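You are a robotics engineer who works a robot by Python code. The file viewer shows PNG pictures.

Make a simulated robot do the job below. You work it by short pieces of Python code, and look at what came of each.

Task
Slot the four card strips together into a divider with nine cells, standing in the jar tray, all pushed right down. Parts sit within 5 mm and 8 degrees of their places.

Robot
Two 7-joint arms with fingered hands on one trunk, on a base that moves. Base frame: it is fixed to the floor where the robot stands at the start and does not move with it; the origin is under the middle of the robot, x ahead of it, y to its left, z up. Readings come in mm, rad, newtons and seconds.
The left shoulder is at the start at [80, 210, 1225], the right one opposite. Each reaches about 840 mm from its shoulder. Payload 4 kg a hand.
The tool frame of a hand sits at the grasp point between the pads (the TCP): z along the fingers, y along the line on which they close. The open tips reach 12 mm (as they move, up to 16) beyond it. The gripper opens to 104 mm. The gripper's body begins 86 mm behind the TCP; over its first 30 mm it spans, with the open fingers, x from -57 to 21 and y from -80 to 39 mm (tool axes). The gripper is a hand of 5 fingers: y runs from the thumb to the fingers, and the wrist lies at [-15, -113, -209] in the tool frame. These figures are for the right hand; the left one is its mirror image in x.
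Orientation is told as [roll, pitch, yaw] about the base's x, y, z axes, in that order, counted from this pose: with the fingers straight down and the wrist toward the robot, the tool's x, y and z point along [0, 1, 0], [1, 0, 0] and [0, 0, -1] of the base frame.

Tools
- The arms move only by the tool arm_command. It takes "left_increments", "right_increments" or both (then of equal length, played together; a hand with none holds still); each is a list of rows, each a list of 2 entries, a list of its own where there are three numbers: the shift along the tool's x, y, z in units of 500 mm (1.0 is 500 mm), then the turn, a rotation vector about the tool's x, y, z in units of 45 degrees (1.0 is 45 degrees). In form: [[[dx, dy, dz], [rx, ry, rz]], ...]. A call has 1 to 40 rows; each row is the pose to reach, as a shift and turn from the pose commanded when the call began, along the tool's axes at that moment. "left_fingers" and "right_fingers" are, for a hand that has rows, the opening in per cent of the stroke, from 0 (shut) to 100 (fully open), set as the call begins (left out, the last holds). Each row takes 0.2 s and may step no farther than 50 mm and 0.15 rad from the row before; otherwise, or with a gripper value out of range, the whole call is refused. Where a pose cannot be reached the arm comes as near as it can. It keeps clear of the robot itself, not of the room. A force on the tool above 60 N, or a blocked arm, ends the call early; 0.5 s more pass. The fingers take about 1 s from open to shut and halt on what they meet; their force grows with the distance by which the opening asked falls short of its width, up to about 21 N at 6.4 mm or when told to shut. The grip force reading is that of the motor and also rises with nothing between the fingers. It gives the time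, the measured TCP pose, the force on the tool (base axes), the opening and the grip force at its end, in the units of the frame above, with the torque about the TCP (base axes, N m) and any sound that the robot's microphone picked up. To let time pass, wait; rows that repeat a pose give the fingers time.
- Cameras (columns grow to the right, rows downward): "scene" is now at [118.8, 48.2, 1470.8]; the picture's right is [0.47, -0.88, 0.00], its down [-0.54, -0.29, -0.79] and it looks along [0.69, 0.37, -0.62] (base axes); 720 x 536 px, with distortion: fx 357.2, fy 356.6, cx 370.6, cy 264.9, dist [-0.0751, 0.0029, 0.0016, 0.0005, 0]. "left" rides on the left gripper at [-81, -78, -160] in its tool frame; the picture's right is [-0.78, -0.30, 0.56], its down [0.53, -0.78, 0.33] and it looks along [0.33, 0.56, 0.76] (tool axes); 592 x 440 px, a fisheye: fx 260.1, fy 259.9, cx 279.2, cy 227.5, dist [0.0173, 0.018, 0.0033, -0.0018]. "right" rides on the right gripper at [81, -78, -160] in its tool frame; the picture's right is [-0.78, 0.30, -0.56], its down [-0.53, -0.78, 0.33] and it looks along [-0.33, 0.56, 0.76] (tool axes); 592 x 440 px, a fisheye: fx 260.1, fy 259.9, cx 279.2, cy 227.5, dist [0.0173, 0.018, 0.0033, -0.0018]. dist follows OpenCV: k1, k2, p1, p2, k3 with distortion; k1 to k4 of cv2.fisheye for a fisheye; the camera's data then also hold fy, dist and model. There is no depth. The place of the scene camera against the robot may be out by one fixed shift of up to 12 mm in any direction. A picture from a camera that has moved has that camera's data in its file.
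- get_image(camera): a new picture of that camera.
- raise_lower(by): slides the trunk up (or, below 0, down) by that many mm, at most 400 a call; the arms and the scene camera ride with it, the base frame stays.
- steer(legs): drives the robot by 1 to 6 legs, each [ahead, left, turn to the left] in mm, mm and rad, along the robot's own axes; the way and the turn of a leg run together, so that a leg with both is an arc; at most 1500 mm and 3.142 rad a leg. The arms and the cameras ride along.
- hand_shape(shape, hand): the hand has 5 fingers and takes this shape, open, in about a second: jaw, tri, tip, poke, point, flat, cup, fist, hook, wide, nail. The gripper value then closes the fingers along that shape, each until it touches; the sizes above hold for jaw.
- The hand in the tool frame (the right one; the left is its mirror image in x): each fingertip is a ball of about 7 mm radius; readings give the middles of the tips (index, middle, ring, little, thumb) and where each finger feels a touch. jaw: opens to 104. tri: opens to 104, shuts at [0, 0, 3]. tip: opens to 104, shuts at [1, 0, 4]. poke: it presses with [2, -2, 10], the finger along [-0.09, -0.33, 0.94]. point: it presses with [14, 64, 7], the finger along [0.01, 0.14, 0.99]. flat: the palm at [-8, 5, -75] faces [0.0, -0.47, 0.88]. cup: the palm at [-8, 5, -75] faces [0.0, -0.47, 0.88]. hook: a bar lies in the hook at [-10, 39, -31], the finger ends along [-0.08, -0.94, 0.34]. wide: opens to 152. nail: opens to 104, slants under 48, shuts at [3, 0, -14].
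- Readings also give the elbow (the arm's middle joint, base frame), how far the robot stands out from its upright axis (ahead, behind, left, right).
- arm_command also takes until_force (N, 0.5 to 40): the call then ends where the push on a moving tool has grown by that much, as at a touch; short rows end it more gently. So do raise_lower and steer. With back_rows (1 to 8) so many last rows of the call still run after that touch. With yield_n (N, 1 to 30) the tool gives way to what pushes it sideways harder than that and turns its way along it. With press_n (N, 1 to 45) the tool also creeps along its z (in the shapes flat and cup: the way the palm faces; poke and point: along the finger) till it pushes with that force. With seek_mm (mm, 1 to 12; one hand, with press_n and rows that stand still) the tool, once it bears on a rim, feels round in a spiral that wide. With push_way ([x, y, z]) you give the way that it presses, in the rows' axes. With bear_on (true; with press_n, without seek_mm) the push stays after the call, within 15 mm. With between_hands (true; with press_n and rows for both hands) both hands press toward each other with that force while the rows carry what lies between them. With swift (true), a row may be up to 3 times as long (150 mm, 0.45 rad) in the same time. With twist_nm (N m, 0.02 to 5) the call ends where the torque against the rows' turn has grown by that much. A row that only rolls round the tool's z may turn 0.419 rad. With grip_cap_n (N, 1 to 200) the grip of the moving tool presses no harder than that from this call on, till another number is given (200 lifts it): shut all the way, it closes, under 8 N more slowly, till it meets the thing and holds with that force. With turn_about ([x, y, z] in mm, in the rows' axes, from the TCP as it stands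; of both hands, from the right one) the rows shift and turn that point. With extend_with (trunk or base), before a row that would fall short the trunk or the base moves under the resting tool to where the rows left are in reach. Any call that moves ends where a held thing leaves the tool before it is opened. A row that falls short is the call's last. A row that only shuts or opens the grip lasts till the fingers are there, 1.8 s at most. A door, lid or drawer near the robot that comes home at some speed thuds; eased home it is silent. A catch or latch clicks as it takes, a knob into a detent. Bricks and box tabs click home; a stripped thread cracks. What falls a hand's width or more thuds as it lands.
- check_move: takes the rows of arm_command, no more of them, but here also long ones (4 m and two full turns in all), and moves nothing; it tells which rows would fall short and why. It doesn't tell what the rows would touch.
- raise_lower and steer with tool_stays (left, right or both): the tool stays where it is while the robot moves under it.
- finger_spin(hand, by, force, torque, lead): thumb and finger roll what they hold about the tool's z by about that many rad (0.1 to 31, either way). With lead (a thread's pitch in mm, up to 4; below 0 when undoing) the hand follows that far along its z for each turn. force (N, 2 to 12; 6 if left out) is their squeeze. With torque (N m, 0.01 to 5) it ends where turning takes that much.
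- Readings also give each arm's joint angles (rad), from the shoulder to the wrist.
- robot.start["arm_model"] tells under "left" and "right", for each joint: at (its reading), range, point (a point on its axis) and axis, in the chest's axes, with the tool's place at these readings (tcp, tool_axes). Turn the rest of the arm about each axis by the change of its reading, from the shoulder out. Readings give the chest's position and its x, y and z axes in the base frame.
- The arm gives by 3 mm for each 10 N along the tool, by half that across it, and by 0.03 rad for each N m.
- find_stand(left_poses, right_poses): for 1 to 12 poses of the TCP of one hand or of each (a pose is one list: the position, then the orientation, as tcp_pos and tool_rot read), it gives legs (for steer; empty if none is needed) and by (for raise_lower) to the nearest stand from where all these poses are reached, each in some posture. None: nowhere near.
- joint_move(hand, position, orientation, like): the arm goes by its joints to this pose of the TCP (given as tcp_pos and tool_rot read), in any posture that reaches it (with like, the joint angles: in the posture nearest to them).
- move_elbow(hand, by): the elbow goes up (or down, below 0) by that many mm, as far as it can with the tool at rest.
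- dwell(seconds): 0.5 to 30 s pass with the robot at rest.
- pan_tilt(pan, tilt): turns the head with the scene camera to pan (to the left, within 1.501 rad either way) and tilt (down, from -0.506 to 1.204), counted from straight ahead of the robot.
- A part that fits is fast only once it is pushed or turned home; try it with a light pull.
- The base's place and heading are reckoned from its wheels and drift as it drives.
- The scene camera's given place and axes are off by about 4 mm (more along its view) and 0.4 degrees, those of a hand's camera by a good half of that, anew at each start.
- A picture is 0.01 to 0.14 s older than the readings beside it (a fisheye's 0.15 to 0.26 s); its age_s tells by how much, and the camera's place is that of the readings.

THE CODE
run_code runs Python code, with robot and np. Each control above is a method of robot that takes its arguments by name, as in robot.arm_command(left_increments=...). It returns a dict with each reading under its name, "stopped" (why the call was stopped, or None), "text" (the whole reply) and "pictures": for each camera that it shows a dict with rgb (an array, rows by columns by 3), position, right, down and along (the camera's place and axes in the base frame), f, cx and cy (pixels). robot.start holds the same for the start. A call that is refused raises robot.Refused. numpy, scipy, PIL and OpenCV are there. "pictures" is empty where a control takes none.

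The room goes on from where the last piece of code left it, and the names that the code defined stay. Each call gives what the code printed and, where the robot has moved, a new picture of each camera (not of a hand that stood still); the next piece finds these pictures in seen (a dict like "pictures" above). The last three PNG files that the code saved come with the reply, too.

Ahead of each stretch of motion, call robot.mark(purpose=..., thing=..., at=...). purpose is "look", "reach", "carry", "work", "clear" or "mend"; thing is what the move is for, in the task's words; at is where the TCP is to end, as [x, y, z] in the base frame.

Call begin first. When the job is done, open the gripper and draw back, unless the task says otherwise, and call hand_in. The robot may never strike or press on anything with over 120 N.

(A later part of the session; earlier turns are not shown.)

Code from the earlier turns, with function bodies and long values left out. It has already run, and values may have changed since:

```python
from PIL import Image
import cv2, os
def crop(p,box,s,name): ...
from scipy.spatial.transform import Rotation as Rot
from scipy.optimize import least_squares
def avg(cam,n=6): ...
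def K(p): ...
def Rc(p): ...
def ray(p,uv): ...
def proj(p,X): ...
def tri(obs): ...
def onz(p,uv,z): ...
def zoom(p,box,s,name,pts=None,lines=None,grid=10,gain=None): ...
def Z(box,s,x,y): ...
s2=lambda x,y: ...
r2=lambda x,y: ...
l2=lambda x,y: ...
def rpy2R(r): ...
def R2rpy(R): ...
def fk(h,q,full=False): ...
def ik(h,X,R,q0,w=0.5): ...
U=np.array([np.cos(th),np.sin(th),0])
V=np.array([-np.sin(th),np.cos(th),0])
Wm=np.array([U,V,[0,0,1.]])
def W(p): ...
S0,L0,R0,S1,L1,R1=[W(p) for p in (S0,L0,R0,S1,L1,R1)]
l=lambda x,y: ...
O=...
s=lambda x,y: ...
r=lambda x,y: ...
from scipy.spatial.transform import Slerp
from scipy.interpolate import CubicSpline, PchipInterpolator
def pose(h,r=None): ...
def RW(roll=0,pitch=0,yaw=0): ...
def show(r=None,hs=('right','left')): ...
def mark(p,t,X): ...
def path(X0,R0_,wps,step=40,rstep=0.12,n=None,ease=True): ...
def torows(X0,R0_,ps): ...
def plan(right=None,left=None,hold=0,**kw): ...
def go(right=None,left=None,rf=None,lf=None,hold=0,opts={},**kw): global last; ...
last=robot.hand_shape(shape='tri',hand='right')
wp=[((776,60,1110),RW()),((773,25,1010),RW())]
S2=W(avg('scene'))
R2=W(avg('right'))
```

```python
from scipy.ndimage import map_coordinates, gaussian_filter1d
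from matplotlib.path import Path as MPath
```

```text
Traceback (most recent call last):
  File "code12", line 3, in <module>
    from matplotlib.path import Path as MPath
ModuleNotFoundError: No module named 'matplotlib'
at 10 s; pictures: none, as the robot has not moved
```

```python
from scipy.ndimage import map_coordinates, gaussian_filter1d
G=dict(L=201.,H=100.,t=3.5,p=67.,w=4.5,d=50.,mw=10.,md=7.,tS=212.,tW=3.,tH=50.)
CAM={k:np.zeros(6) for k in('scene','left','right')}
PIC={}
def addpic(name,p,cam): p=dict(W(p)); p['cam']=cam; p['name']=name; p['R0']=Rc(p); p['e']=np.zeros(6); PIC[name]=p; return p
def cor(p,c=None,e=None):
    c=(CAM[p['cam']] if c is None else c)+(p['e'] if e is None else e)
    R=Rot.from_rotvec(np.radians(c[3:])).as_matrix().T@p['R0']
    q=dict(p); q['position']=p['position']+p['R0'].T@c[:3]; q['right'],q['down'],q['along']=R; return q
# strip frame: columns a (length), n (thickness), h (toward slotted edge); origin = middle of slotted edge ; h from -H..0
def outline(g):
    L,H,p,w,d,mw,md=[g[k] for k in('L','H','p','w','d','mw','md')]
    o=[(-L/2,-H),(L/2,-H),(L/2,0)]
    for c in(p/2,-p/2): o+=[(c+mw/2,0),(c+w/2,-md),(c+w/2,-d),(c-w/2,-d),(c-w/2,-md),(c-mw/2,0)]
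    o+=[(-L/2,0)]; return np.array(o)
def inprof(a,h,g):
    aa=np.abs(np.abs(a)-g['p']/2); hw=g['w']/2+(g['mw']-g['w'])/2*np.clip(1+h/g['md'],0,1)
    return (np.abs(a)<g['L']/2)&(h<0)&(h>-g['H'])&~((aa<hw)&(h>-g['d']))
BASE={'A':np.array([[0,1,0],[-1,0,0],[0,0,1.]]).T,'B':np.array([[1,0,0],[0,-1,0],[0,0,-1.]]).T}
OBJ={}
def mk(name,X,base='A',rot=(0,0,0)): OBJ[name]=dict(x=np.r_[np.array(X,float),np.array(rot,float)],B=BASE[base] if isinstance(base,str) else base)
def frame(name,x=None):
    o=OBJ[name]; x=o['x'] if x is None else x
    return x[:3],Rot.from_rotvec(np.radians(x[3:])).as_matrix()@o['B']
def hit(name,C,D,g):
    X,R=frame(name); c=(C-X)@R; d=D@R; best=np.full(len(D),np.inf)
    dn=np.where(np.abs(d[:,1])<1e-9,1e-9,d[:,1])
    for n in np.linspace(-g['t']/2,g['t']/2,9):
        t=(n-c[1])/dn; ok=(t>0)&inprof(c[0]+t*d[:,0],c[2]+t*d[:,2],g); best=np.where(ok,np.minimum(best,t),best)
    return best
def hittray(C,D,g):
    X,R=frame('tray'); c=(C-X)@R; d=D@R; best=np.full(len(D),np.inf); S=g['tS']/2; w=g['tW']
    d=np.where(np.abs(d)<1e-9,1e-9,d)
    for lo,hi in[((-S,-S),(-S+w,S)),((S-w,-S),(S,S)),((-S,-S),(S,-S+w)),((-S,S-w),(S,S))]:
        t1=(np.r_[lo,-g['tH']]-c)/d; t2=(np.r_[hi,0]-c)/d; a=np.minimum(t1,t2).max(1); b=np.maximum(t1,t2).min(1)
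        best=np.where((a<b)&(a>0),np.minimum(best,a),best)
    return best
def spt(s,g):  # s rows: seg, frac, side
    o=outline(g); i=s[:,0].astype(int); q=o[i]+(o[(i+1)%len(o)]-o[i])*s[:,1:2]
    return np.c_[q[:,0],s[:,2]*g['t']/2,q[:,1]]
def prof(p,uv,nr,ts):
    im=p.setdefault('f32',p['rgb'].astype(np.float32))
    xy=uv[:,None,:]+nr[:,None,:]*ts[None,:,None]
    return np.stack([map_coordinates(im[...,c],[xy[...,1],xy[...,0]],order=1,mode='nearest') for c in range(3)],-1)
def brown(c): return (c[...,0]-c[...,2])/(c[...,0]+c[...,2]+8)
def strip_edges(p,name,others,rng=3.,g=None,sp=2.5,tray=True,minbg=38):
    g=g or G; q=cor(p); C=q['position']; X,R=frame(name); o=outline(g); S=[];T=[];M=[]
    for i in range(len(o)):
        e=o[(i+1)%len(o)]-o[i]; ln=np.linalg.norm(e); e=e/ln; k=max(1,int(ln/sp))
        for f in (np.arange(k)+.5)/k:
            if ln>12 and min(f,1-f)*ln<3: continue
            for sd in(-1,1): S.append((i,f,sd)); T.append((e[0],0,e[1])); M.append((e[1],0,-e[0]))
    S=np.array(S);T=np.array(T)@R.T;M=np.array(M)@R.T;P=spt(S,g)@R.T+X; Nn=np.outer(S[:,2],R[:,1])
    vw=C-P; ok=((Nn*vw).sum(1)>0)!=((M*vw).sum(1)>0)
    S,T,M,P,Nn=S[ok],T[ok],M[ok],P[ok],Nn[ok]
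    uv=proj(q,P); tg=proj(q,P+T*.5)-uv; tg/=np.linalg.norm(tg,axis=1)[:,None]; nr=np.c_[tg[:,1],-tg[:,0]]
    nr*=np.sign(((proj(q,P+(M+Nn)*.3)-uv)*nr).sum(1))[:,None]
    h,w=p['rgb'].shape[:2]; ok=(uv[:,0]>6)&(uv[:,0]<w-7)&(uv[:,1]>6)&(uv[:,1]<h-7)
    if p['model']=='fisheye': ok&=np.hypot(uv[:,0]-p['cx'],uv[:,1]-p['cy'])<295
    S,P,uv,nr=S[ok],P[ok],uv[ok],nr[ok]
    if len(S)==0: return None
    dist=np.linalg.norm(P-C,axis=1); ok=np.ones(len(S),bool)
    for off in(1.,2.,3.2):
        D=ray(q,uv+nr*off)
        for nm in [name]+list(others): ok&=~np.isfinite(hit(nm,C,D,g))
    for off in(-1.,-2.2): ok&=np.isfinite(hit(name,C,ray(q,uv+nr*off),g))
    if tray and 'tray' in OBJ:
        for off in(-2.5,-1,0,1,2): ok&=hittray(C,ray(q,uv+nr*off),g)>dist
    for poly in p.get('excl',[]): ok&=np.array([cv2.pointPolygonTest(np.array(poly,np.float32),(float(a),float(b)),False)<0 for a,b in uv])
    S,uv,nr=S[ok],uv[ok],nr[ok]
    if len(S)==0: return None
    ts=np.arange(-rng-3,rng+3.01,.25); pr=prof(p,uv,nr,ts); b=brown(pr); out=[]
    gb=-gaussian_filter1d(b,2.5,axis=1,order=1)
    for j in range(len(S)):
        k=12+np.argmax(gb[j,12:-12]); ci=pr[j,k-9:k-6].mean(0); co=pr[j,k+7:k+11].mean(0)
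        if brown(ci)<.25 or brown(co)>.17 or co.mean()<minbg: continue
        c=pr[j,:,0]-pr[j,:,2]*co[0]/co[2]; gc=np.maximum(-gaussian_filter1d(c,1.5,order=1),0)
        k2=k-5+np.argmax(gc[k-5:k+6]); sl=slice(max(k2-7,0),k2+8); wv=np.maximum(gc[sl]-.3*gc[k2],0)
        t0=(ts[sl]*wv).sum()/wv.sum()
        out.append(np.r_[S[j],uv[j]+nr[j]*t0,nr[j]])
    return np.array(out) if out else None
def tpt(s,g):  # side(0..3), frac(-1..1), kind (0 outer top,1 inner top,2 outer bottom, 3 inner floor)
    dirs=np.array([[1,0],[0,1],[-1,0],[0,-1.]])[s[:,0].astype(int)]; k=s[:,2].astype(int)
    rr=g['tS']/2-np.array([0,1,0,1])[k]*g['tW']; z=np.array([0,0,-g['tH'],-g['tH']+g['tW']])[k]
    return np.c_[dirs*rr[:,None]+np.c_[-dirs[:,1],dirs[:,0]]*(s[:,1]*rr)[:,None],z]
def tray_edges(p,edges,rng=2.,others=()):
    # edges: (side,kind,sign) ; sign=+1 if the picture gets darker going outward (from the tray's middle)
    q=cor(p); X,R=frame('tray'); out=[]
    for ed in edges:
        sd,kind,sg=ed[:3]; a,b=ed[3] if len(ed)>3 else(-.92,.92)
        f=np.arange(a,b,.04); S=np.c_[np.full(len(f),sd),f,np.full(len(f),kind)]
        P=tpt(S,G)@R.T+X; uv=proj(q,P); tg=proj(q,tpt(S+[0,.01,0],G)@R.T+X)-uv; tg/=np.linalg.norm(tg,axis=1)[:,None]; nr=np.c_[tg[:,1],-tg[:,0]]
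        nr*=np.sign(((uv-proj(q,X))*nr).sum(1))[:,None]
        ts=np.arange(-rng-2,rng+2.01,.25); pr=prof(p,uv,nr,ts); gl=-sg*gaussian_filter1d(pr[...,2],1.5,axis=1,order=1)
        cl=np.ones(len(S),bool)
        for nm in others:
            for off in(-3,0,3): cl&=~np.isfinite(hit(nm,q['position'],ray(q,uv+nr*off),G))
        for j in range(len(S)):
            if not cl[j] or(p['model']=='fisheye' and np.hypot(uv[j,0]-p['cx'],uv[j,1]-p['cy'])>295) or min(uv[j])<5: continue
            k=8+np.argmax(gl[j,8:-8])
            if gl[j,k]<2 or k in(8,len(ts)-9): continue
            sl=slice(k-6,k+7); wv=np.maximum(gl[j,sl]-.4*gl[j,k],0); t0=(ts[sl]*wv).sum()/wv.sum()
            out.append(np.r_[S[j],uv[j]+nr[j]*t0,nr[j]])
    return np.array(out) if out else None
CSIG={'scene':np.array([8,8,9,.4,.4,.4]),'left':np.array([2,2,3,.25,.25,.25]),'right':np.array([2,2,3,.25,.25,.25])}
ESIG=np.array([.3,.3,.3,.05,.05,.05])
def solve(E,objs,dims=(),cams=(),pics=(),pri={},PT=(),sig=.5,verbose=True):
    # E: list of (picname,objname,edges); pri: obj->(x0,sigma); PT: (pic,uv,Xfixed)
    keys=[('o',k) for k in objs]+[('c',k) for k in cams]+[('p',k) for k in pics]
    x0=np.concatenate([OBJ[k]['x'] if t=='o' else CAM[k] if t=='c' else PIC[k]['e'] for t,k in keys]+[[G[d] for d in dims]])
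    def unp(x): 
        v={kk:x[6*i:6*i+6] for i,kk in enumerate(keys)}; g=dict(G); g.update(zip(dims,x[6*len(keys):])); return v,g
    def parts(x):
        v,g=unp(x); qs={}; rs=[]
        def Q(pn):
            if pn not in qs: p=PIC[pn]; qs[pn]=cor(p,v.get(('c',p['cam'])),v.get(('p',pn)))
            return qs[pn]
        for pn,on,e in E:
            X,R=frame(on,v.get(('o',on))); P=(tpt if on.startswith('tray') else spt)(e[:,:3],g)@R.T+X
            rs.append(((proj(Q(pn),P)-e[:,3:5])*e[:,5:7]).sum(1))
        pt=[proj(Q(pn),X)-uv for pn,uv,X in PT]
        return v,g,rs,pt
    def f(x):
        v,g,rs,pt=parts(x); r=np.concatenate(rs)/.3; r=np.sign(r)*np.sqrt(np.log1p(r*r))*.3/sig
        ex=[r]+[a/.5 for a in pt]+[v['c',k]/CSIG[k] for k in cams]+[v['p',k]/ESIG for k in pics]
        for k in objs:
            m,s_=pri.get(k,(x0[6*objs.index(k):6*objs.index(k)+6],[30,30,30,10,10,10])); ex.append((v['o',k]-m)/np.array(s_))
        ex.append([(g[d]-G[d])/3 for d in dims])
        return np.concatenate(ex)
    s=least_squares(f,x0,max_nfev=40); v,g,rs,pt=parts(s.x)
    sd=np.sqrt(np.diag(np.linalg.pinv(s.jac.T@s.jac)))
    for i,(t,k) in enumerate(keys):
        if t=='o': OBJ[k]['x']=v[t,k].copy()
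        elif t=='c': CAM[k]=v[t,k].copy()
        else: PIC[k]['e']=v[t,k].copy()
        if verbose and t!='p': print(k,v[t,k],'+-',sd[6*i:6*i+6])
    G.update(g)
    if verbose:
        if dims: print({d:(round(G[d],2),round(sd[6*len(keys)+i],2)) for i,d in enumerate(dims)})
        print(' '.join(f"{pn}/{on}:{len(r)},{np.median(r):.2f},{np.median(np.abs(r)):.2f};" for (pn,on,e),r in zip(E,rs)))
        if pt: print(np.array(pt))
def slines(name):
    X,R=frame(name); o=outline(G); o=np.vstack([o,o[:1]])
    return [np.c_[o[:,0],np.full(len(o),s*G['t']/2),o[:,1]]@R.T+X for s in(-1,1)]
def tlines():
    X,R=frame('tray'); return [tpt(np.array([[s,-1,k] for s in(0,1,2,3,0)],float),G)@R.T+X for k in(0,1,2)]
def view(pn,box,s,fn,objs=(),E=(),pts=()):
    ls=[]
    for o in objs: ls+=tlines() if o=='tray' else slines(o)
    zoom(cor(PIC[pn]),box,s,fn,pts=[e[3:5] for a,b,ee in E if a==pn for e in ee]+list(pts),lines=ls)
for n,p,c in[('S1',S1,'scene'),('S2',S2,'scene'),('L1',L1,'left'),('R1',R1,'right'),('R2',R2,'right')]: addpic(n,p,c)
for i,u in enumerate([773,822.5,872,921]): mk(f's{i+1}',(u,24.5,961))
mk('tray',(830.5,349.5,906),np.eye(3))
# rough start for the head camera from the tray's corners
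s=lambda x,y:Z((230,225),8,x,y)
Xs=[(936.5,455.5,906),(936.5,243.5,906),(724.5,243.5,906),(724.5,455.5,906),(772,-76,961),(921,-76,961)]
us=[s(255,91),s(1016,93),s(1000,789),s(98,783),Z((405,215),8,968,586),Z((405,215),8,830,104)]
CAM['scene']=least_squares(lambda c:np.r_[(proj(cor(PIC['S2'],c),Xs)-us).ravel()/.5,c/CSIG['scene']],np.zeros(6)).x; print(CAM['scene'])
ST=['s1','s2','s3','s4']
view('R2',(130,115,345,350),5,'a.png',ST)
view('S2',(230,215,530,345),4.5,'b.png',ST+['tray'])
view('L1',(370,60,592,290),5,'c.png',ST+['tray'])
```

```text
[-4.96  0.93  8.47 -0.24  0.42 -0.42]
at 10 s; pictures: a.png, b.png, c.png
```

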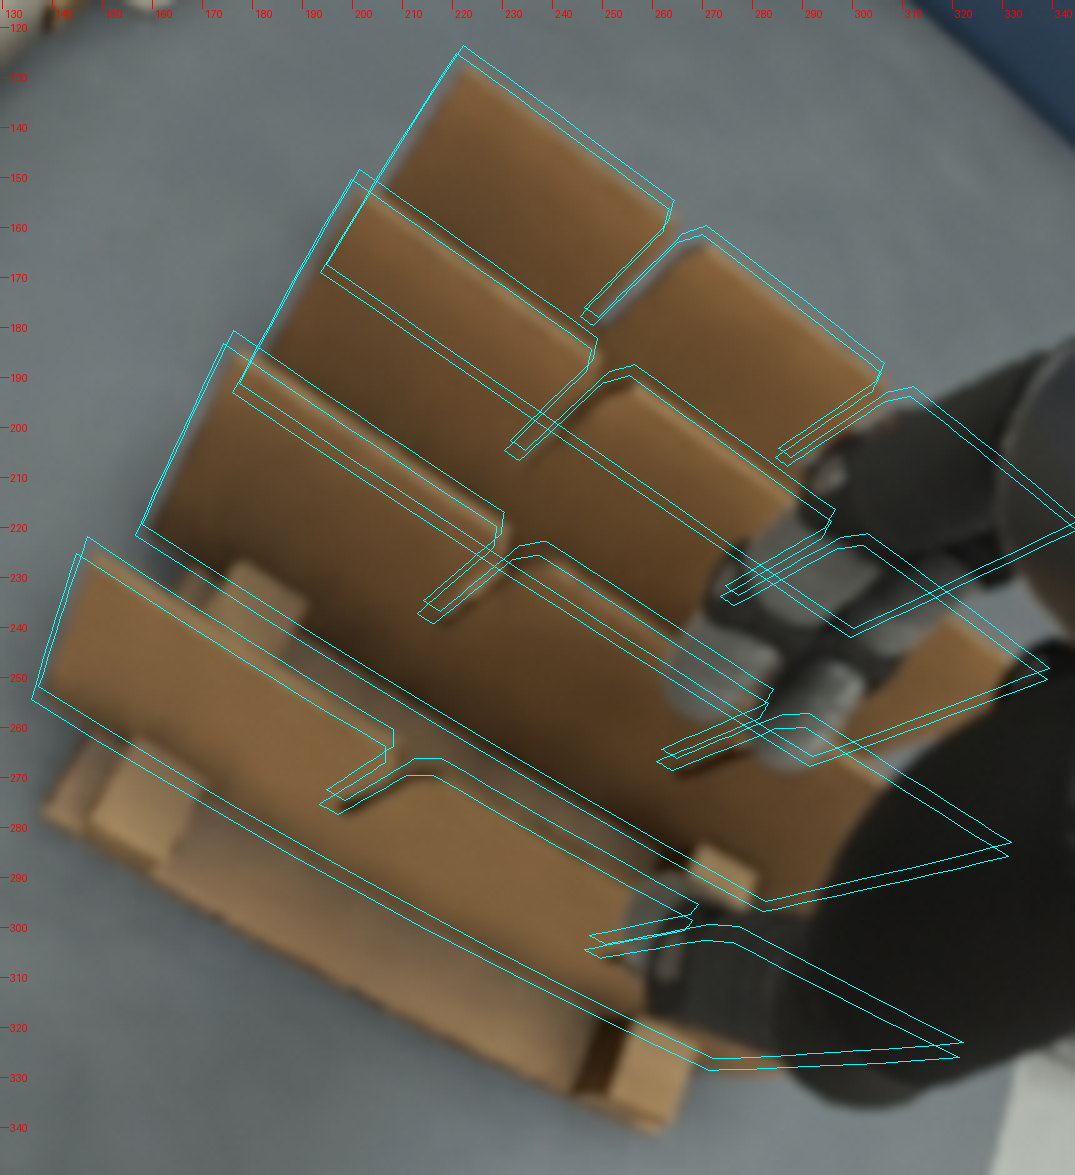

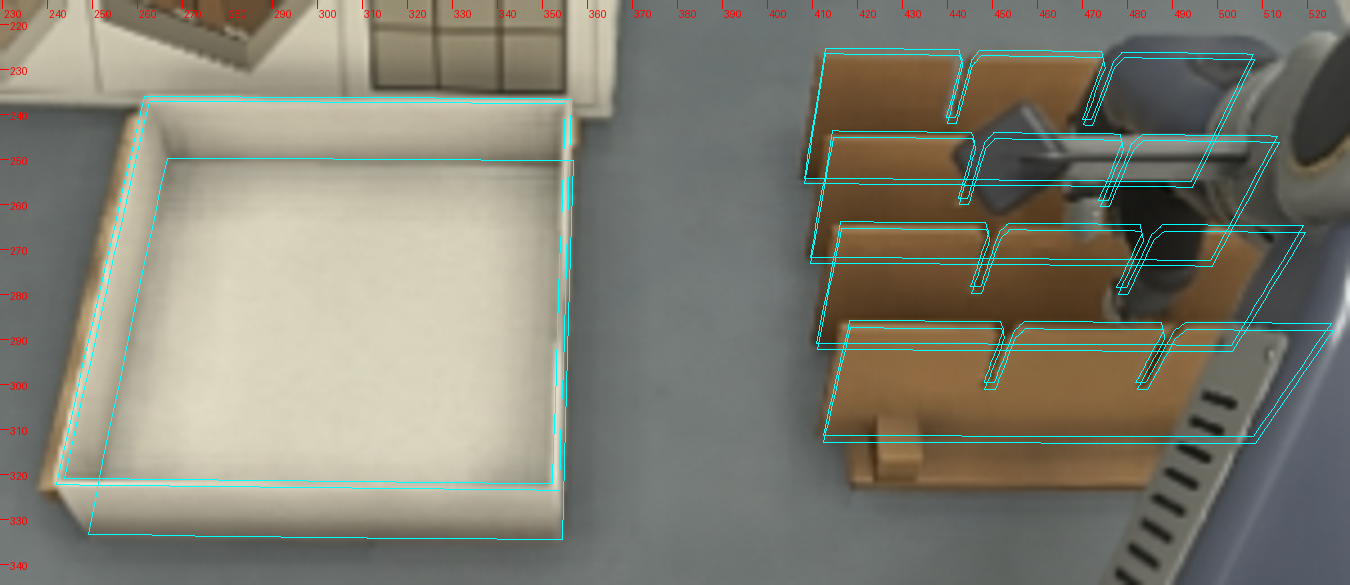

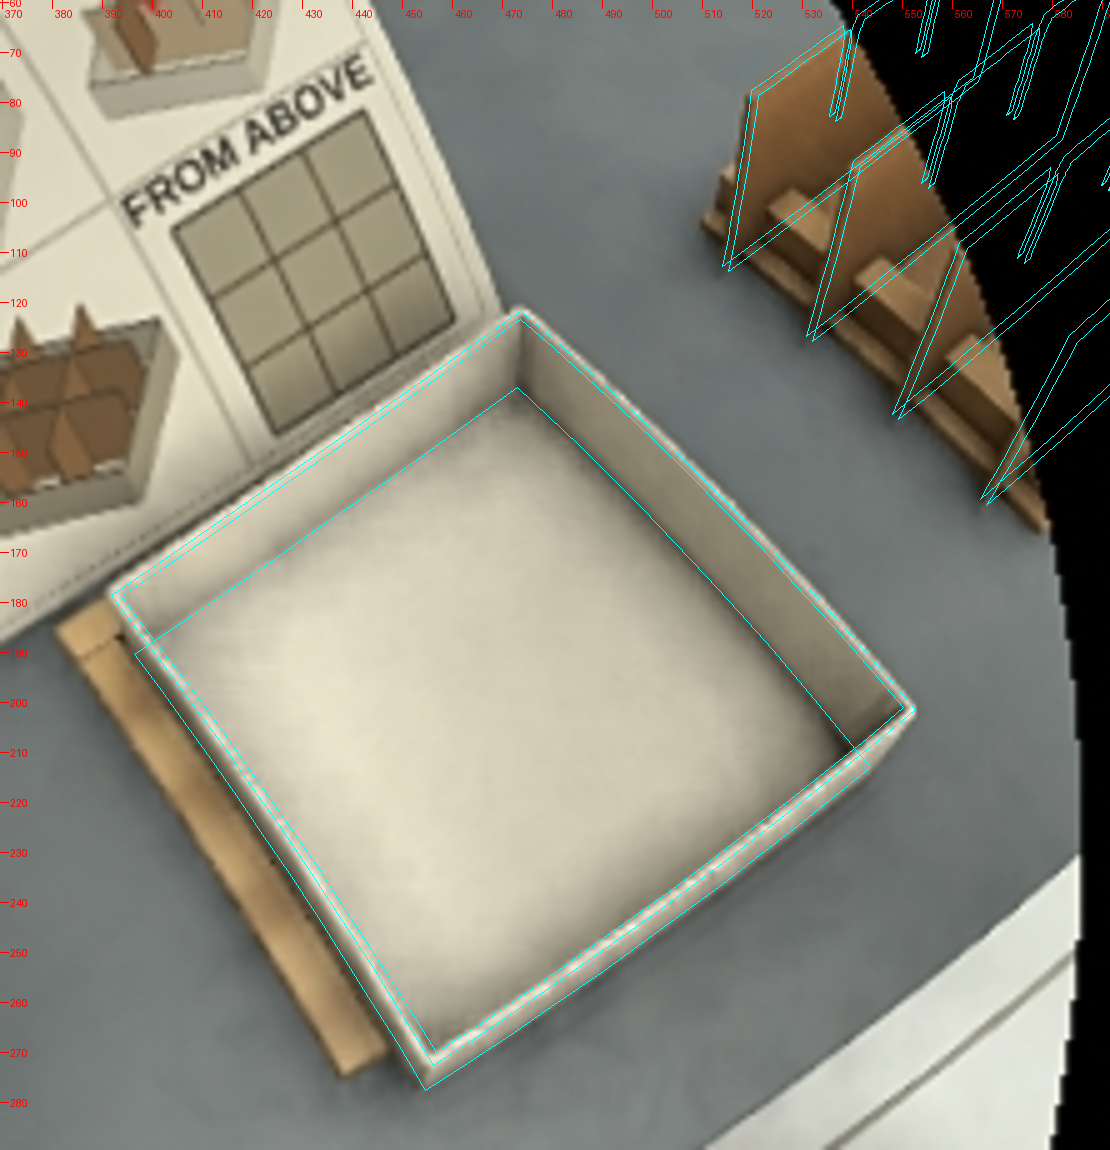

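```python
a=tri([(cor(PIC['S2']),(176,107)),(cor(PIC['L1']),(229.3,114.5)),(cor(PIC['R1']),(132,9))]); print(a)
b=tri([(cor(PIC['S2']),(196,237)),(cor(PIC['L1']),(317.5,221)),(cor(PIC['R1']),(70.5,138))]); print(b)
c=tri([(cor(PIC['S2']),(365.3,240.3)),(cor(PIC['R1']),(216,244.5)),(cor(PIC['R2']),(158.5,117))]); print(c)
PO=b[0]; ex=c[0]-b[0]; ex/=np.linalg.norm(ex); ey=a[0]-b[0]; ey-=ex*(ex@ey); print(np.linalg.norm(ey)); ey/=np.linalg.norm(ey)
PS=1.5
def rect(pn):
    q=cor(PIC[pn]); gx,gy=np.meshgrid(np.arange(int(450*PS))/PS,300-np.arange(int(300*PS))/PS)
    uv=proj(q,PO+gx.reshape(-1,1)*ex+gy.reshape(-1,1)*ey).reshape(gx.shape+(2,)).astype(np.float32)
    return cv2.remap(q['rgb'],uv[...,0],uv[...,1],cv2.INTER_CUBIC)
Image.fromarray(np.vstack([np.hstack([rect('S2'),rect('L1')]),np.hstack([rect('R1'),rect('R2')])])).save('a.png')
```

```text
(array([1125.2 ,  630.91, 1115.74]), [[-1.1, -2.2], [1.5, 1.0], [-0.0, 0.6]])
(array([985.52, 642.26, 846.81]), [[0.5, -1.1], [0.1, 1.2], [0.0, 0.2]])
(array([968.12, 223.35, 853.69]), [[0.4, 0.1], [0.0, -0.3], [-0.5, -0.1]])
303.08773155916737
at 10 s; pictures: a.png
```

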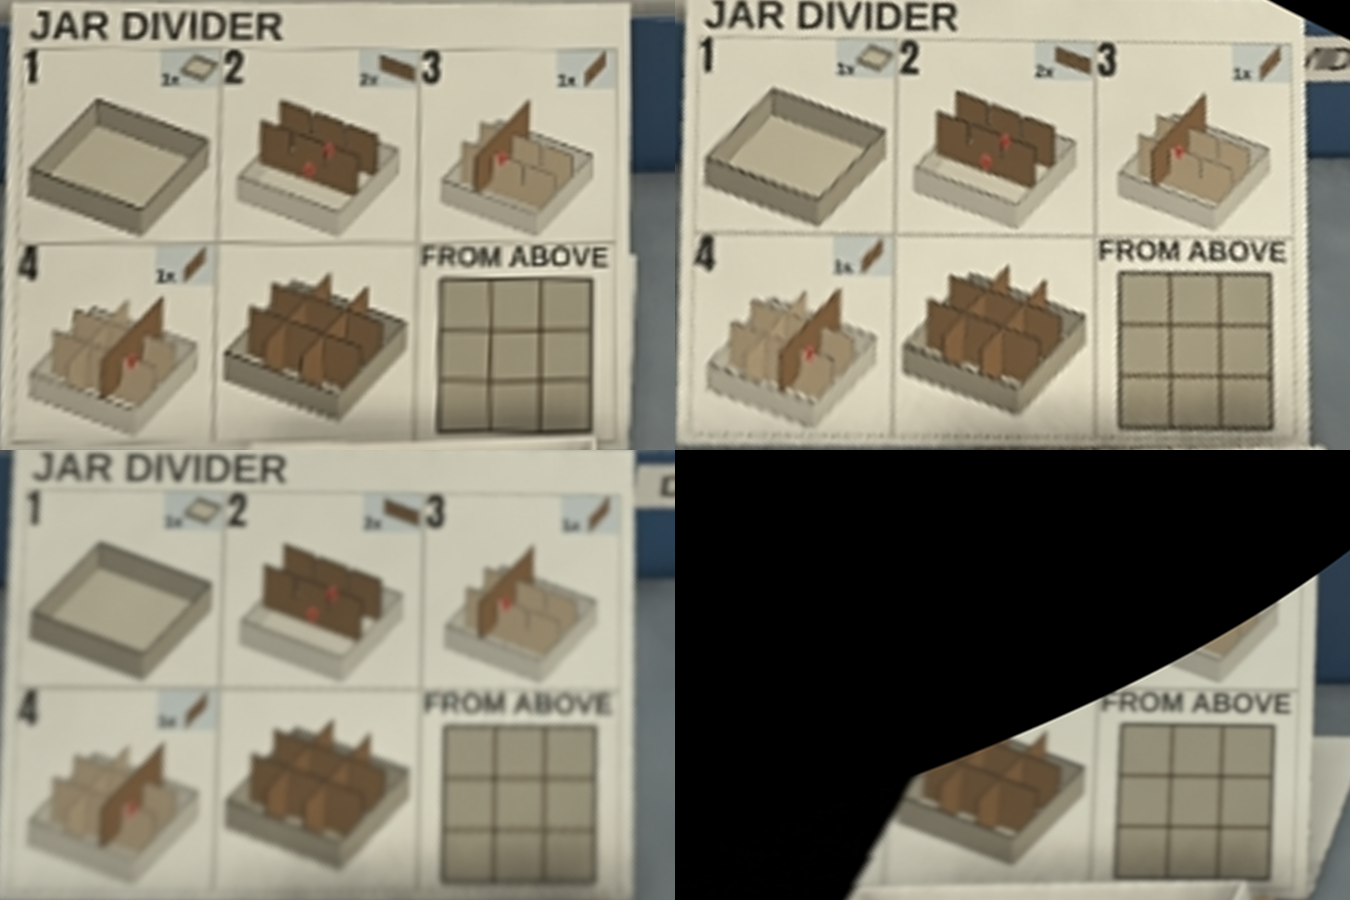

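```python
PL=np.array([0.,0.,0.])
def plane(pl):
    n=np.cross(ex,ey); n2=n+np.radians(pl[1])*ex+np.radians(pl[2])*ey; n2/=np.linalg.norm(n2)
    return PO+210*ex+150*ey+n*pl[0],n2
def onplane(q,uv,pl):
    c,n=plane(pl); d=ray(q,uv); return q['position']+d*(((c-q['position'])@n)/(d@n))[:,None]
FE=np.array([(x,y) for x,y in[(70,20),(160,20),(260,20),(35,60),(200,60),(238,60),(400,65),(435,62),(595,68),(105,105),(45,165),(145,215),(200,140),(285,115),(370,135),(350,185),(525,115),(490,175),(550,210),(585,155),(35,268),(192,265),(155,310),(70,330),(115,385),(330,290),(245,345),(340,400),(390,325),(450,255),(520,255),(590,255),(450,290),(495,328),(545,328),(495,379),(545,379),(590,290)]],float)
FUV=proj(cor(PIC['R1']),PO+FE[:,:1]/PS*ex+(300-FE[:,1:]/PS)*ey)
def poster_obs(pn,rngpx=14,thr=.93):
    qr=cor(PIC['R1']); q=cor(PIC[pn]); Xf=onplane(qr,FUV,PL); c,n=plane(PL); e1=ex-n*(n@ex); e1/=np.linalg.norm(e1); e2=np.cross(n,e1)
    def patch(qq,X,h):
        gx,gy=np.meshgrid(np.arange(-h,h+1)/PS,np.arange(-h,h+1)/PS); uv=proj(qq,X+gx.reshape(-1,1)*e1+gy.reshape(-1,1)*e2).reshape(gx.shape+(2,)).astype(np.float32)
        return cv2.GaussianBlur(cv2.remap(qq['rgb'].mean(2).astype(np.float32),uv[...,0],uv[...,1],cv2.INTER_CUBIC),(0,0),1.5)
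    out=[]
    for i,X in enumerate(Xf):
        uv=proj(q,X)
        if not(8<uv[0]<q['rgb'].shape[1]-8 and 8<uv[1]<q['rgb'].shape[0]-8): continue
        m=cv2.matchTemplate(patch(q,X,20+rngpx),patch(qr,X,20),cv2.TM_CCOEFF_NORMED); y,x=np.unravel_index(m.argmax(),m.shape)
        if m[y,x]<thr or min(x,y)==0 or max(x,y)==2*rngpx: continue
        dx=.5*(m[y,x-1]-m[y,x+1])/(m[y,x-1]-2*m[y,x]+m[y,x+1]); dy=.5*(m[y-1,x]-m[y+1,x])/(m[y-1,x]-2*m[y,x]+m[y+1,x])
        out.append(np.r_[i,proj(q,X+(x+dx-rngpx)/PS*e1+(y+dy-rngpx)/PS*e2)])
    return np.array(out) if out else None
def solve(E,objs,dims=(),cams=(),pics=(),pri={},PO_=(),fitpl=False,extra=None,sig=.6,verbose=True):
    global PL
    keys=[('o',k) for k in objs]+[('c',k) for k in cams]+[('p',k) for k in pics]; nk=6*len(keys)
    x0=np.concatenate([OBJ[k]['x'] if t=='o' else CAM[k] if t=='c' else PIC[k]['e'] for t,k in keys]+[[G[d] for d in dims]]+([PL] if fitpl else []))
    def parts(x):
        v={kk:x[6*i:6*i+6] for i,kk in enumerate(keys)}; g=dict(G); g.update(zip(dims,x[nk:nk+len(dims)])); pl=x[-3:] if fitpl else PL
        qs={}; rs=[]
        def Q(pn):
            if pn not in qs: p=PIC[pn]; qs[pn]=cor(p,v.get(('c',p['cam'])),v.get(('p',pn)))
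            return qs[pn]
        for pn,on,e in E:
            X,R=frame(on,v.get(('o',on))); P=(tpt if on.startswith('tray') else spt)(e[:,:3],g)@R.T+X
            rs.append(((proj(Q(pn),P)-e[:,3:5])*e[:,5:7]).sum(1))
        pt=[]
        if PO_:
            Xf=onplane(Q('R1'),FUV,pl); pt=[(proj(Q(pn),Xf[o[:,0].astype(int)])-o[:,1:]).ravel() for pn,o in PO_]
        return v,g,rs,pt,pl
    def rob(r,c): r=r/c; return np.sign(r)*np.sqrt(np.log1p(r*r))*c
    def f(x):
        v,g,rs,pt,pl=parts(x)
        ex_=[rob(r,.35)/sig for r in rs]+[rob(a,.3)/.25 for a in pt]+[v['c',k]/CSIG[k] for k in cams]+[v['p',k]/ESIG for k in pics]
        for i,k in enumerate(objs):
            m,s_=pri.get(k,(x0[6*i:6*i+6],[30,30,30,10,10,10])); ex_.append((v['o',k]-m)/np.array(s_))
        ex_.append([(g[d]-G[d])/3 for d in dims])
        if extra: ex_.append(extra(lambda k:v.get(('o',k),OBJ[k]['x']),g))
        return np.concatenate(ex_)
    s=least_squares(f,x0,max_nfev=40); v,g,rs,pt,pl=parts(s.x); PL=np.array(pl)
    sd=np.sqrt(np.diag(np.linalg.pinv(s.jac.T@s.jac)))
    for i,(t,k) in enumerate(keys):
        if t=='o': OBJ[k]['x']=v[t,k].copy()
        elif t=='c': CAM[k]=v[t,k].copy()
        else: PIC[k]['e']=v[t,k].copy()
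        if verbose and (t!='p' or verbose>1): print(k,v[t,k],'+-',sd[6*i:6*i+6])
    G.update(g)
    if verbose:
        if dims: print({d:(round(float(G[d]),2),round(float(sd[nk+i]),2)) for i,d in enumerate(dims)})
        print(' '.join(f"{pn}/{on}:{len(r)},{np.median(r):.2f},{np.median(np.abs(r)):.2f};" for (pn,on,e),r in zip(E,rs)))
        if pt: print('poster',[(pn,len(a)//2,round(float(np.median(np.abs(a))),2)) for (pn,o),a in zip(PO_,pt)])
# tray sides: 0 back(+u),1 left(+v),2 front,3 right
TE={'S2':[(3,0,1),(1,0,1),(2,0,1),(2,1,-1),(3,1,-1),(0,0,1),(0,3,1)],
    'L1':[(3,0,1),(3,1,-1),(2,1,-1),(1,0,1),(0,1,-1),(2,2,1)],
    'R1':[(2,0,1),(2,1,-1),(3,0,1),(3,1,-1),(1,0,1)],
    'R2':[(2,1,-1,(0.5,.92)),(3,0,1),(0,3,1)]}
def getE(pics,strips,rng,TE=TE,others=None):
    E=[]
    for pn in pics:
        for s_ in strips:
            e=strip_edges(PIC[pn],s_,[o for o in (others or strips) if o!=s_],rng)
            if e is not None and len(e)>2: E.append((pn,s_,e))
        if pn in TE:
            e=tray_edges(PIC[pn],TE[pn],min(rng,2))
            if e is not None: E.append((pn,'tray',e))
    return E
def ex1(o,g):
    return np.array([(o(k)[2]-o('s1')[2])/.1 for k in ST[1:]]+[(o(k)[5]-o('s1')[5])/.3 for k in ST[1:]]+[(o(k)[1]-o('s1')[1])/1.5 for k in ST[1:]])
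for it in range(4):
    PB=[(pn,poster_obs(pn,thr=.88 if it==0 else .93)) for pn in('S2','L1','R2')]
    E=getE(['S1','S2','L1','R1','R2'],ST,[4,3,2,1.5][it]) if it else []
    pri={k:(np.r_[OBJ[k]['x'][:3],0,0,0],[10,10,10,.05,1,2]) for k in ST}; pri['tray']=(np.r_[OBJ['tray']['x'][:3],0,0,0],[10,10,10,.03,.03,2])
    if it==0:
        E=[(pn,'tray',tray_edges(PIC[pn],TE[pn],2)) for pn in TE]
        solve(E,['tray'],(),['scene','left','right'],[],pri,PB,True,verbose=True)
    else: solve(E,ST+['tray'],('L','H','tS','tW','tH'),['scene','left','right'],['S1','S2','L1','R1','R2'],pri,PB,True,ex1,verbose=it==3)
EB=E
view('R2',(130,115,345,350),5,'a.png',ST,E)
view('S2',(230,215,530,345),4.5,'b.png',ST+['tray'],E)
view('R1',(40,170,340,390),4.5,'c.png',ST+['tray'],E)
```

```text
tray [830.2  347.45 909.76   0.     0.01  -0.43] +- [1.75 1.65 1.8  0.03 0.03 0.12]
scene [-4.2   5.3   3.58  0.27  0.65  0.01] +- [2.01 2.19 2.1  0.13 0.13 0.07]
left [ 0.93 -0.11  0.46  0.13  0.16 -0.18] +- [1.54 1.53 1.91 0.12 0.13 0.08]
right [ 0.07 -0.81 -1.27  0.    0.44 -0.01] +- [1.52 1.53 1.89 0.1  0.11 0.1 ]
S2/tray:298,-0.36,0.41; L1/tray:268,-0.07,0.25; R1/tray:230,-0.06,0.31; R2/tray:43,0.36,0.36;
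poster [('S2', 38, 0.13), ('L1', 38, 0.08), ('R2', 11, 0.11)]
s1 [774.43  20.89 955.87   0.    -0.27  -0.44] +- [1.7  1.55 1.85 0.05 0.27 0.16]
s2 [824.15  20.46 955.85  -0.    -0.54  -0.39] +- [1.71 1.56 1.85 0.05 0.29 0.18]
s3 [874.16  20.34 955.86  -0.    -0.39  -0.41] +- [1.76 1.58 1.85 0.05 0.47 0.23]
s4 [923.64  20.04 955.88   0.    -0.3   -0.19] +- [1.76 1.61 1.85 0.05 0.42 0.17]
tray [830.42 348.5  906.    -0.     0.    -0.29] +- [1.67 1.47 1.83 0.03 0.03 0.13]
scene [ 0.43  2.79  1.38 -0.05  0.23 -0.15] +- [1.8  1.9  1.97 0.12 0.11 0.11]
left [ 0.61  0.07  0.39 -0.12  0.12 -0.16] +- [1.49 1.48 1.81 0.13 0.1  0.11]
right [ 0.12 -0.62 -1.21  0.02  0.1  -0.13] +- [1.46 1.45 1.77 0.09 0.1  0.11]
{'L': (205.05, 0.57), 'H': (95.68, 0.9), 'tS': (216.16, 0.4), 'tW': (4.26, 0.12), 'tH': (53.14, 0.41)}
S1/s1:83,-0.05,0.09; S1/s2:36,0.01,0.06; S1/s3:31,0.01,0.05; S1/s4:110,0.01,0.07; S2/s1:35,-0.02,0.05; S2/s2:30,-0.04,0.09; S2/s3:24,0.02,0.06; S2/s4:89,-0.01,0.07; S2/tray:289,-0.06,0.18; L1/s2:4,-0.44,0.44; L1/s3:4,-0.64,0.64; L1/s4:44,-0.13,0.39; L1/tray:269,0.03,0.16; R1/s1:34,-0.06,0.20; R1/s2:53,0.07,0.09; R1/s3:20,0.03,0.11; R1/s4:57,-0.01,0.20; R1/tray:230,0.04,0.09; R2/s1:51,0.02,0.07; R2/s2:54,0.01,0.10; R2/s3:50,0.00,0.04; R2/s4:72,-0.01,0.07; R2/tray:84,-0.02,0.11;
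poster [('S2', 35, 0.07), ('L1', 36, 0.06), ('R2', 11, 0.06)]
at 10 s; pictures: a.png, b.png, c.png
```

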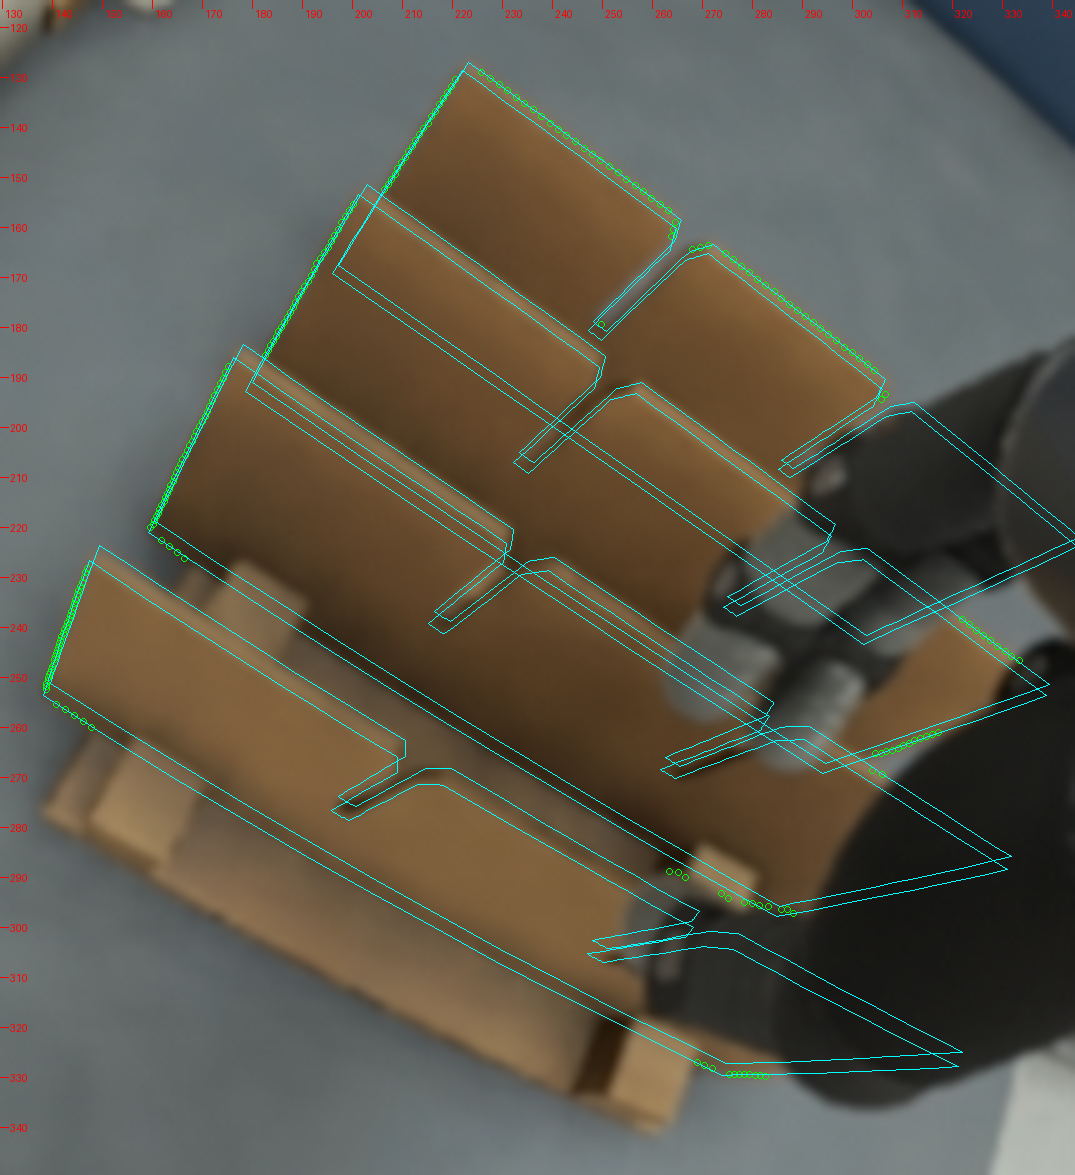

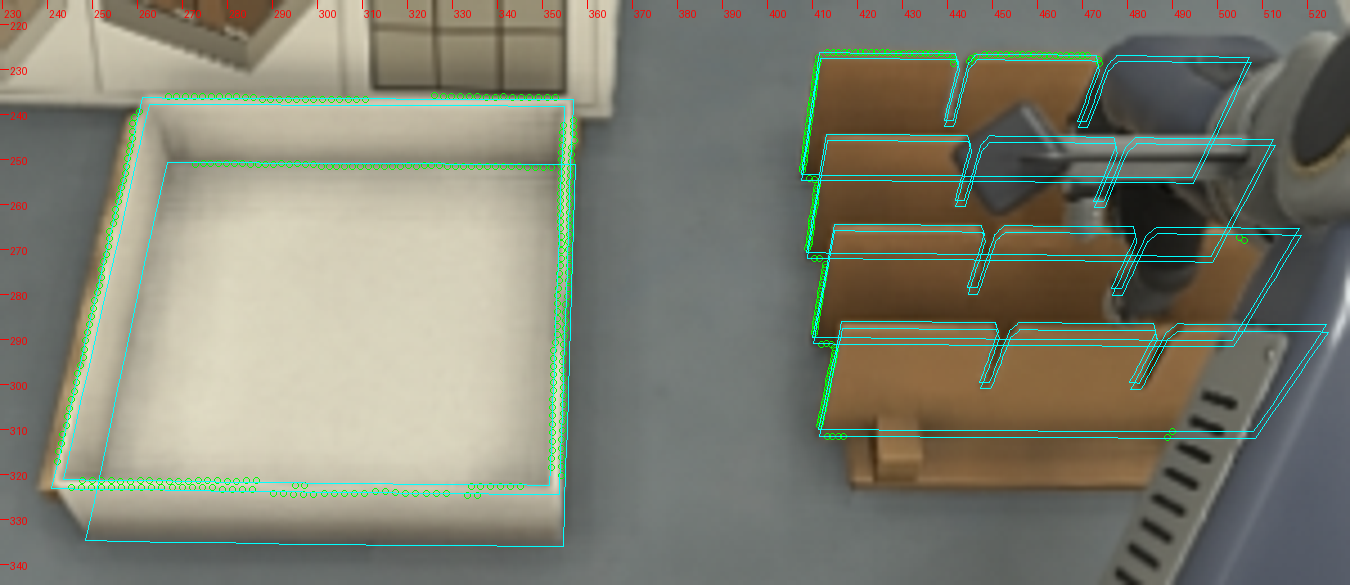

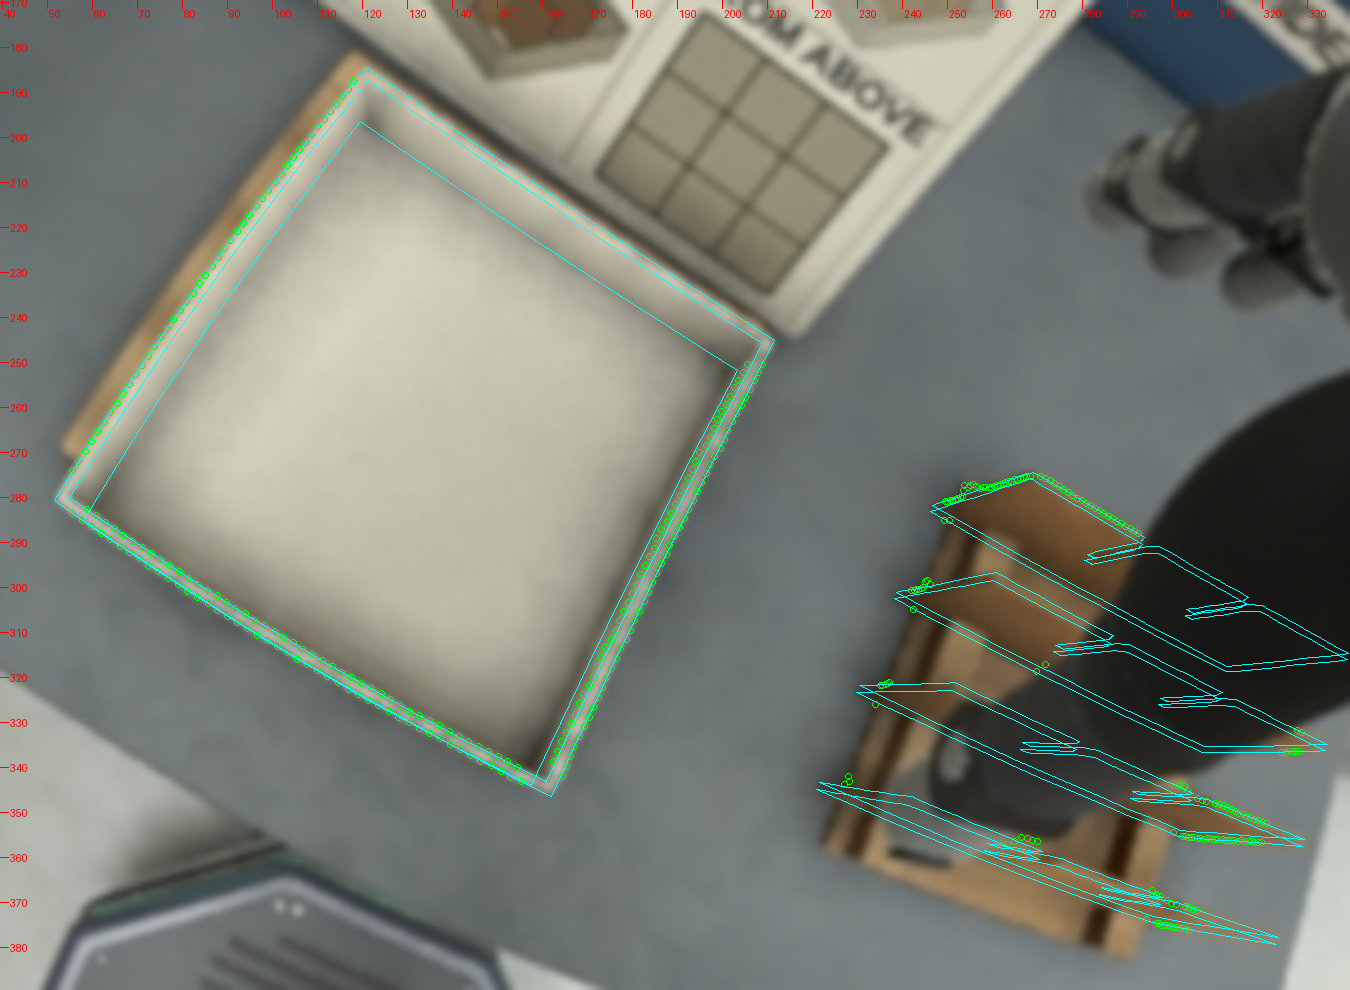

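```python
mark('reach','first card strip',(774.6,20.9,940))
go(right=[((774.6,20.9,975),RW(0,0,-.35)),((774.6,20.9,940),RW(0,0,-.35))],step=25)
```

```text
right [774.58  22.62 940.1 ] [ 0.   -0.11 -0.41] F [0.31 0.03 0.1 ] T [0.06 0.01 0.01] w 25.6 g 0.0
t 11.4 stopped None {}
at 11 s; pictures: scene, right
```

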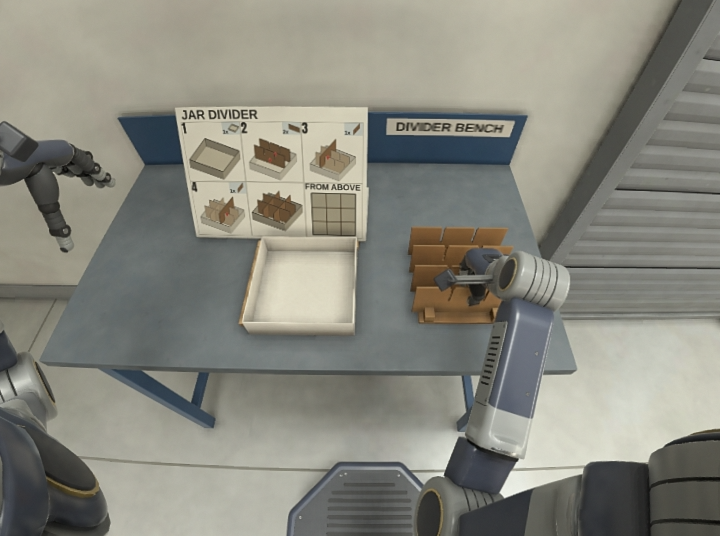

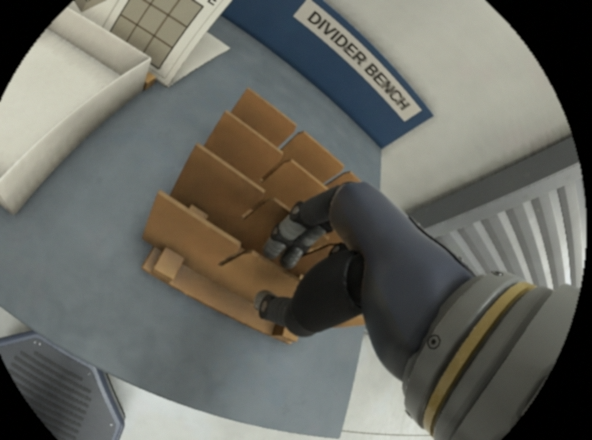

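```python
addpic('R3',avg('right',4),'right'); addpic('S3',avg('scene',4),'scene')
last=robot.arm_command(right_increments=[[[0,0,0],[0,0,0]]],right_fingers=0,grip_cap_n=10); print(last['text'])
addpic('R4',avg('right',4),'right')
view('R4',(130,80,380,350),4.5,'a.png',ST)
```

```text
time_s: 12.9
left_tcp_pos: [592.6, 754.8, 1189.1]
left_tool_rot: [-0.001, 0.004, 0.234]
left_wrist_force: [0.5, -0.5, 0.4]
left_mean force: [0.01, 0.27, 0.1]
left_wrist_torque: [-0.04, 0.05, -0.03]
left_gripper_width: 103.7
left_gripper_force: 0.1
left_shape: jaw
left_fingertips: [[-6.1, 57.7, 2.7], [11.0, 59.4, 4.3], [27.8, 61.0, 0.0], [42.8, 57.7, -18.9], [-0.6, -59.2, 2.2]]
left_joint angles: [1.042, 1.007, -0.449, 1.869, 0.869, -2.012, 0.031]
left_elbow: [346.8, 736.7, 1127.6]
right_tcp_pos: [748.8, 200.2, 940.0]
right_tool_rot: [0.0, -0.002, 0.225]
right_wrist_force: [-0.8, 0.9, -0.1]
right_mean force: [0.09, -0.02, 0.41]
right_wrist_torque: [0.02, -0.01, -0.03]
right_gripper_width: 0.0
right_gripper_force: 9.9
right_shape: tri
right_fingertips: [[9.1, 3.6, 4.4], [-8.6, 3.6, 4.5], [-25.3, -7.4, -56.6], [-37.2, -7.8, -63.0], [0.3, -10.3, 3.4]]
right_touch: [[8.6, -0.6, 4.9], [-9.2, -0.9, 4.1], -, -, [0.2, -3.9, 2.8]]
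right_joint angles: [-1.246, 0.353, 1.445, 1.927, -0.173, -1.332, -0.312]
right_elbow: [370.6, 193.1, 1022.4]
right joints allow a turn about the tool's z of: [3.491, -1.396]
trunk travel left (down, up): [-680.0, 160.0]
robot x, y, heading: [254.6, 282.6, 0.233]
stands out: [515.0, 270.0, 496.0, 290.0]
chest position: [255.2, 279.4, 1305.7]
chest axes: [[0.9733, 0.2296, -0.0021], [-0.2296, 0.9733, -0.001], [0.0018, 0.0015, 1.0]]
head pan, tilt: [0.0, 0.949]
at 13 s; pictures: scene, right, a.png
```

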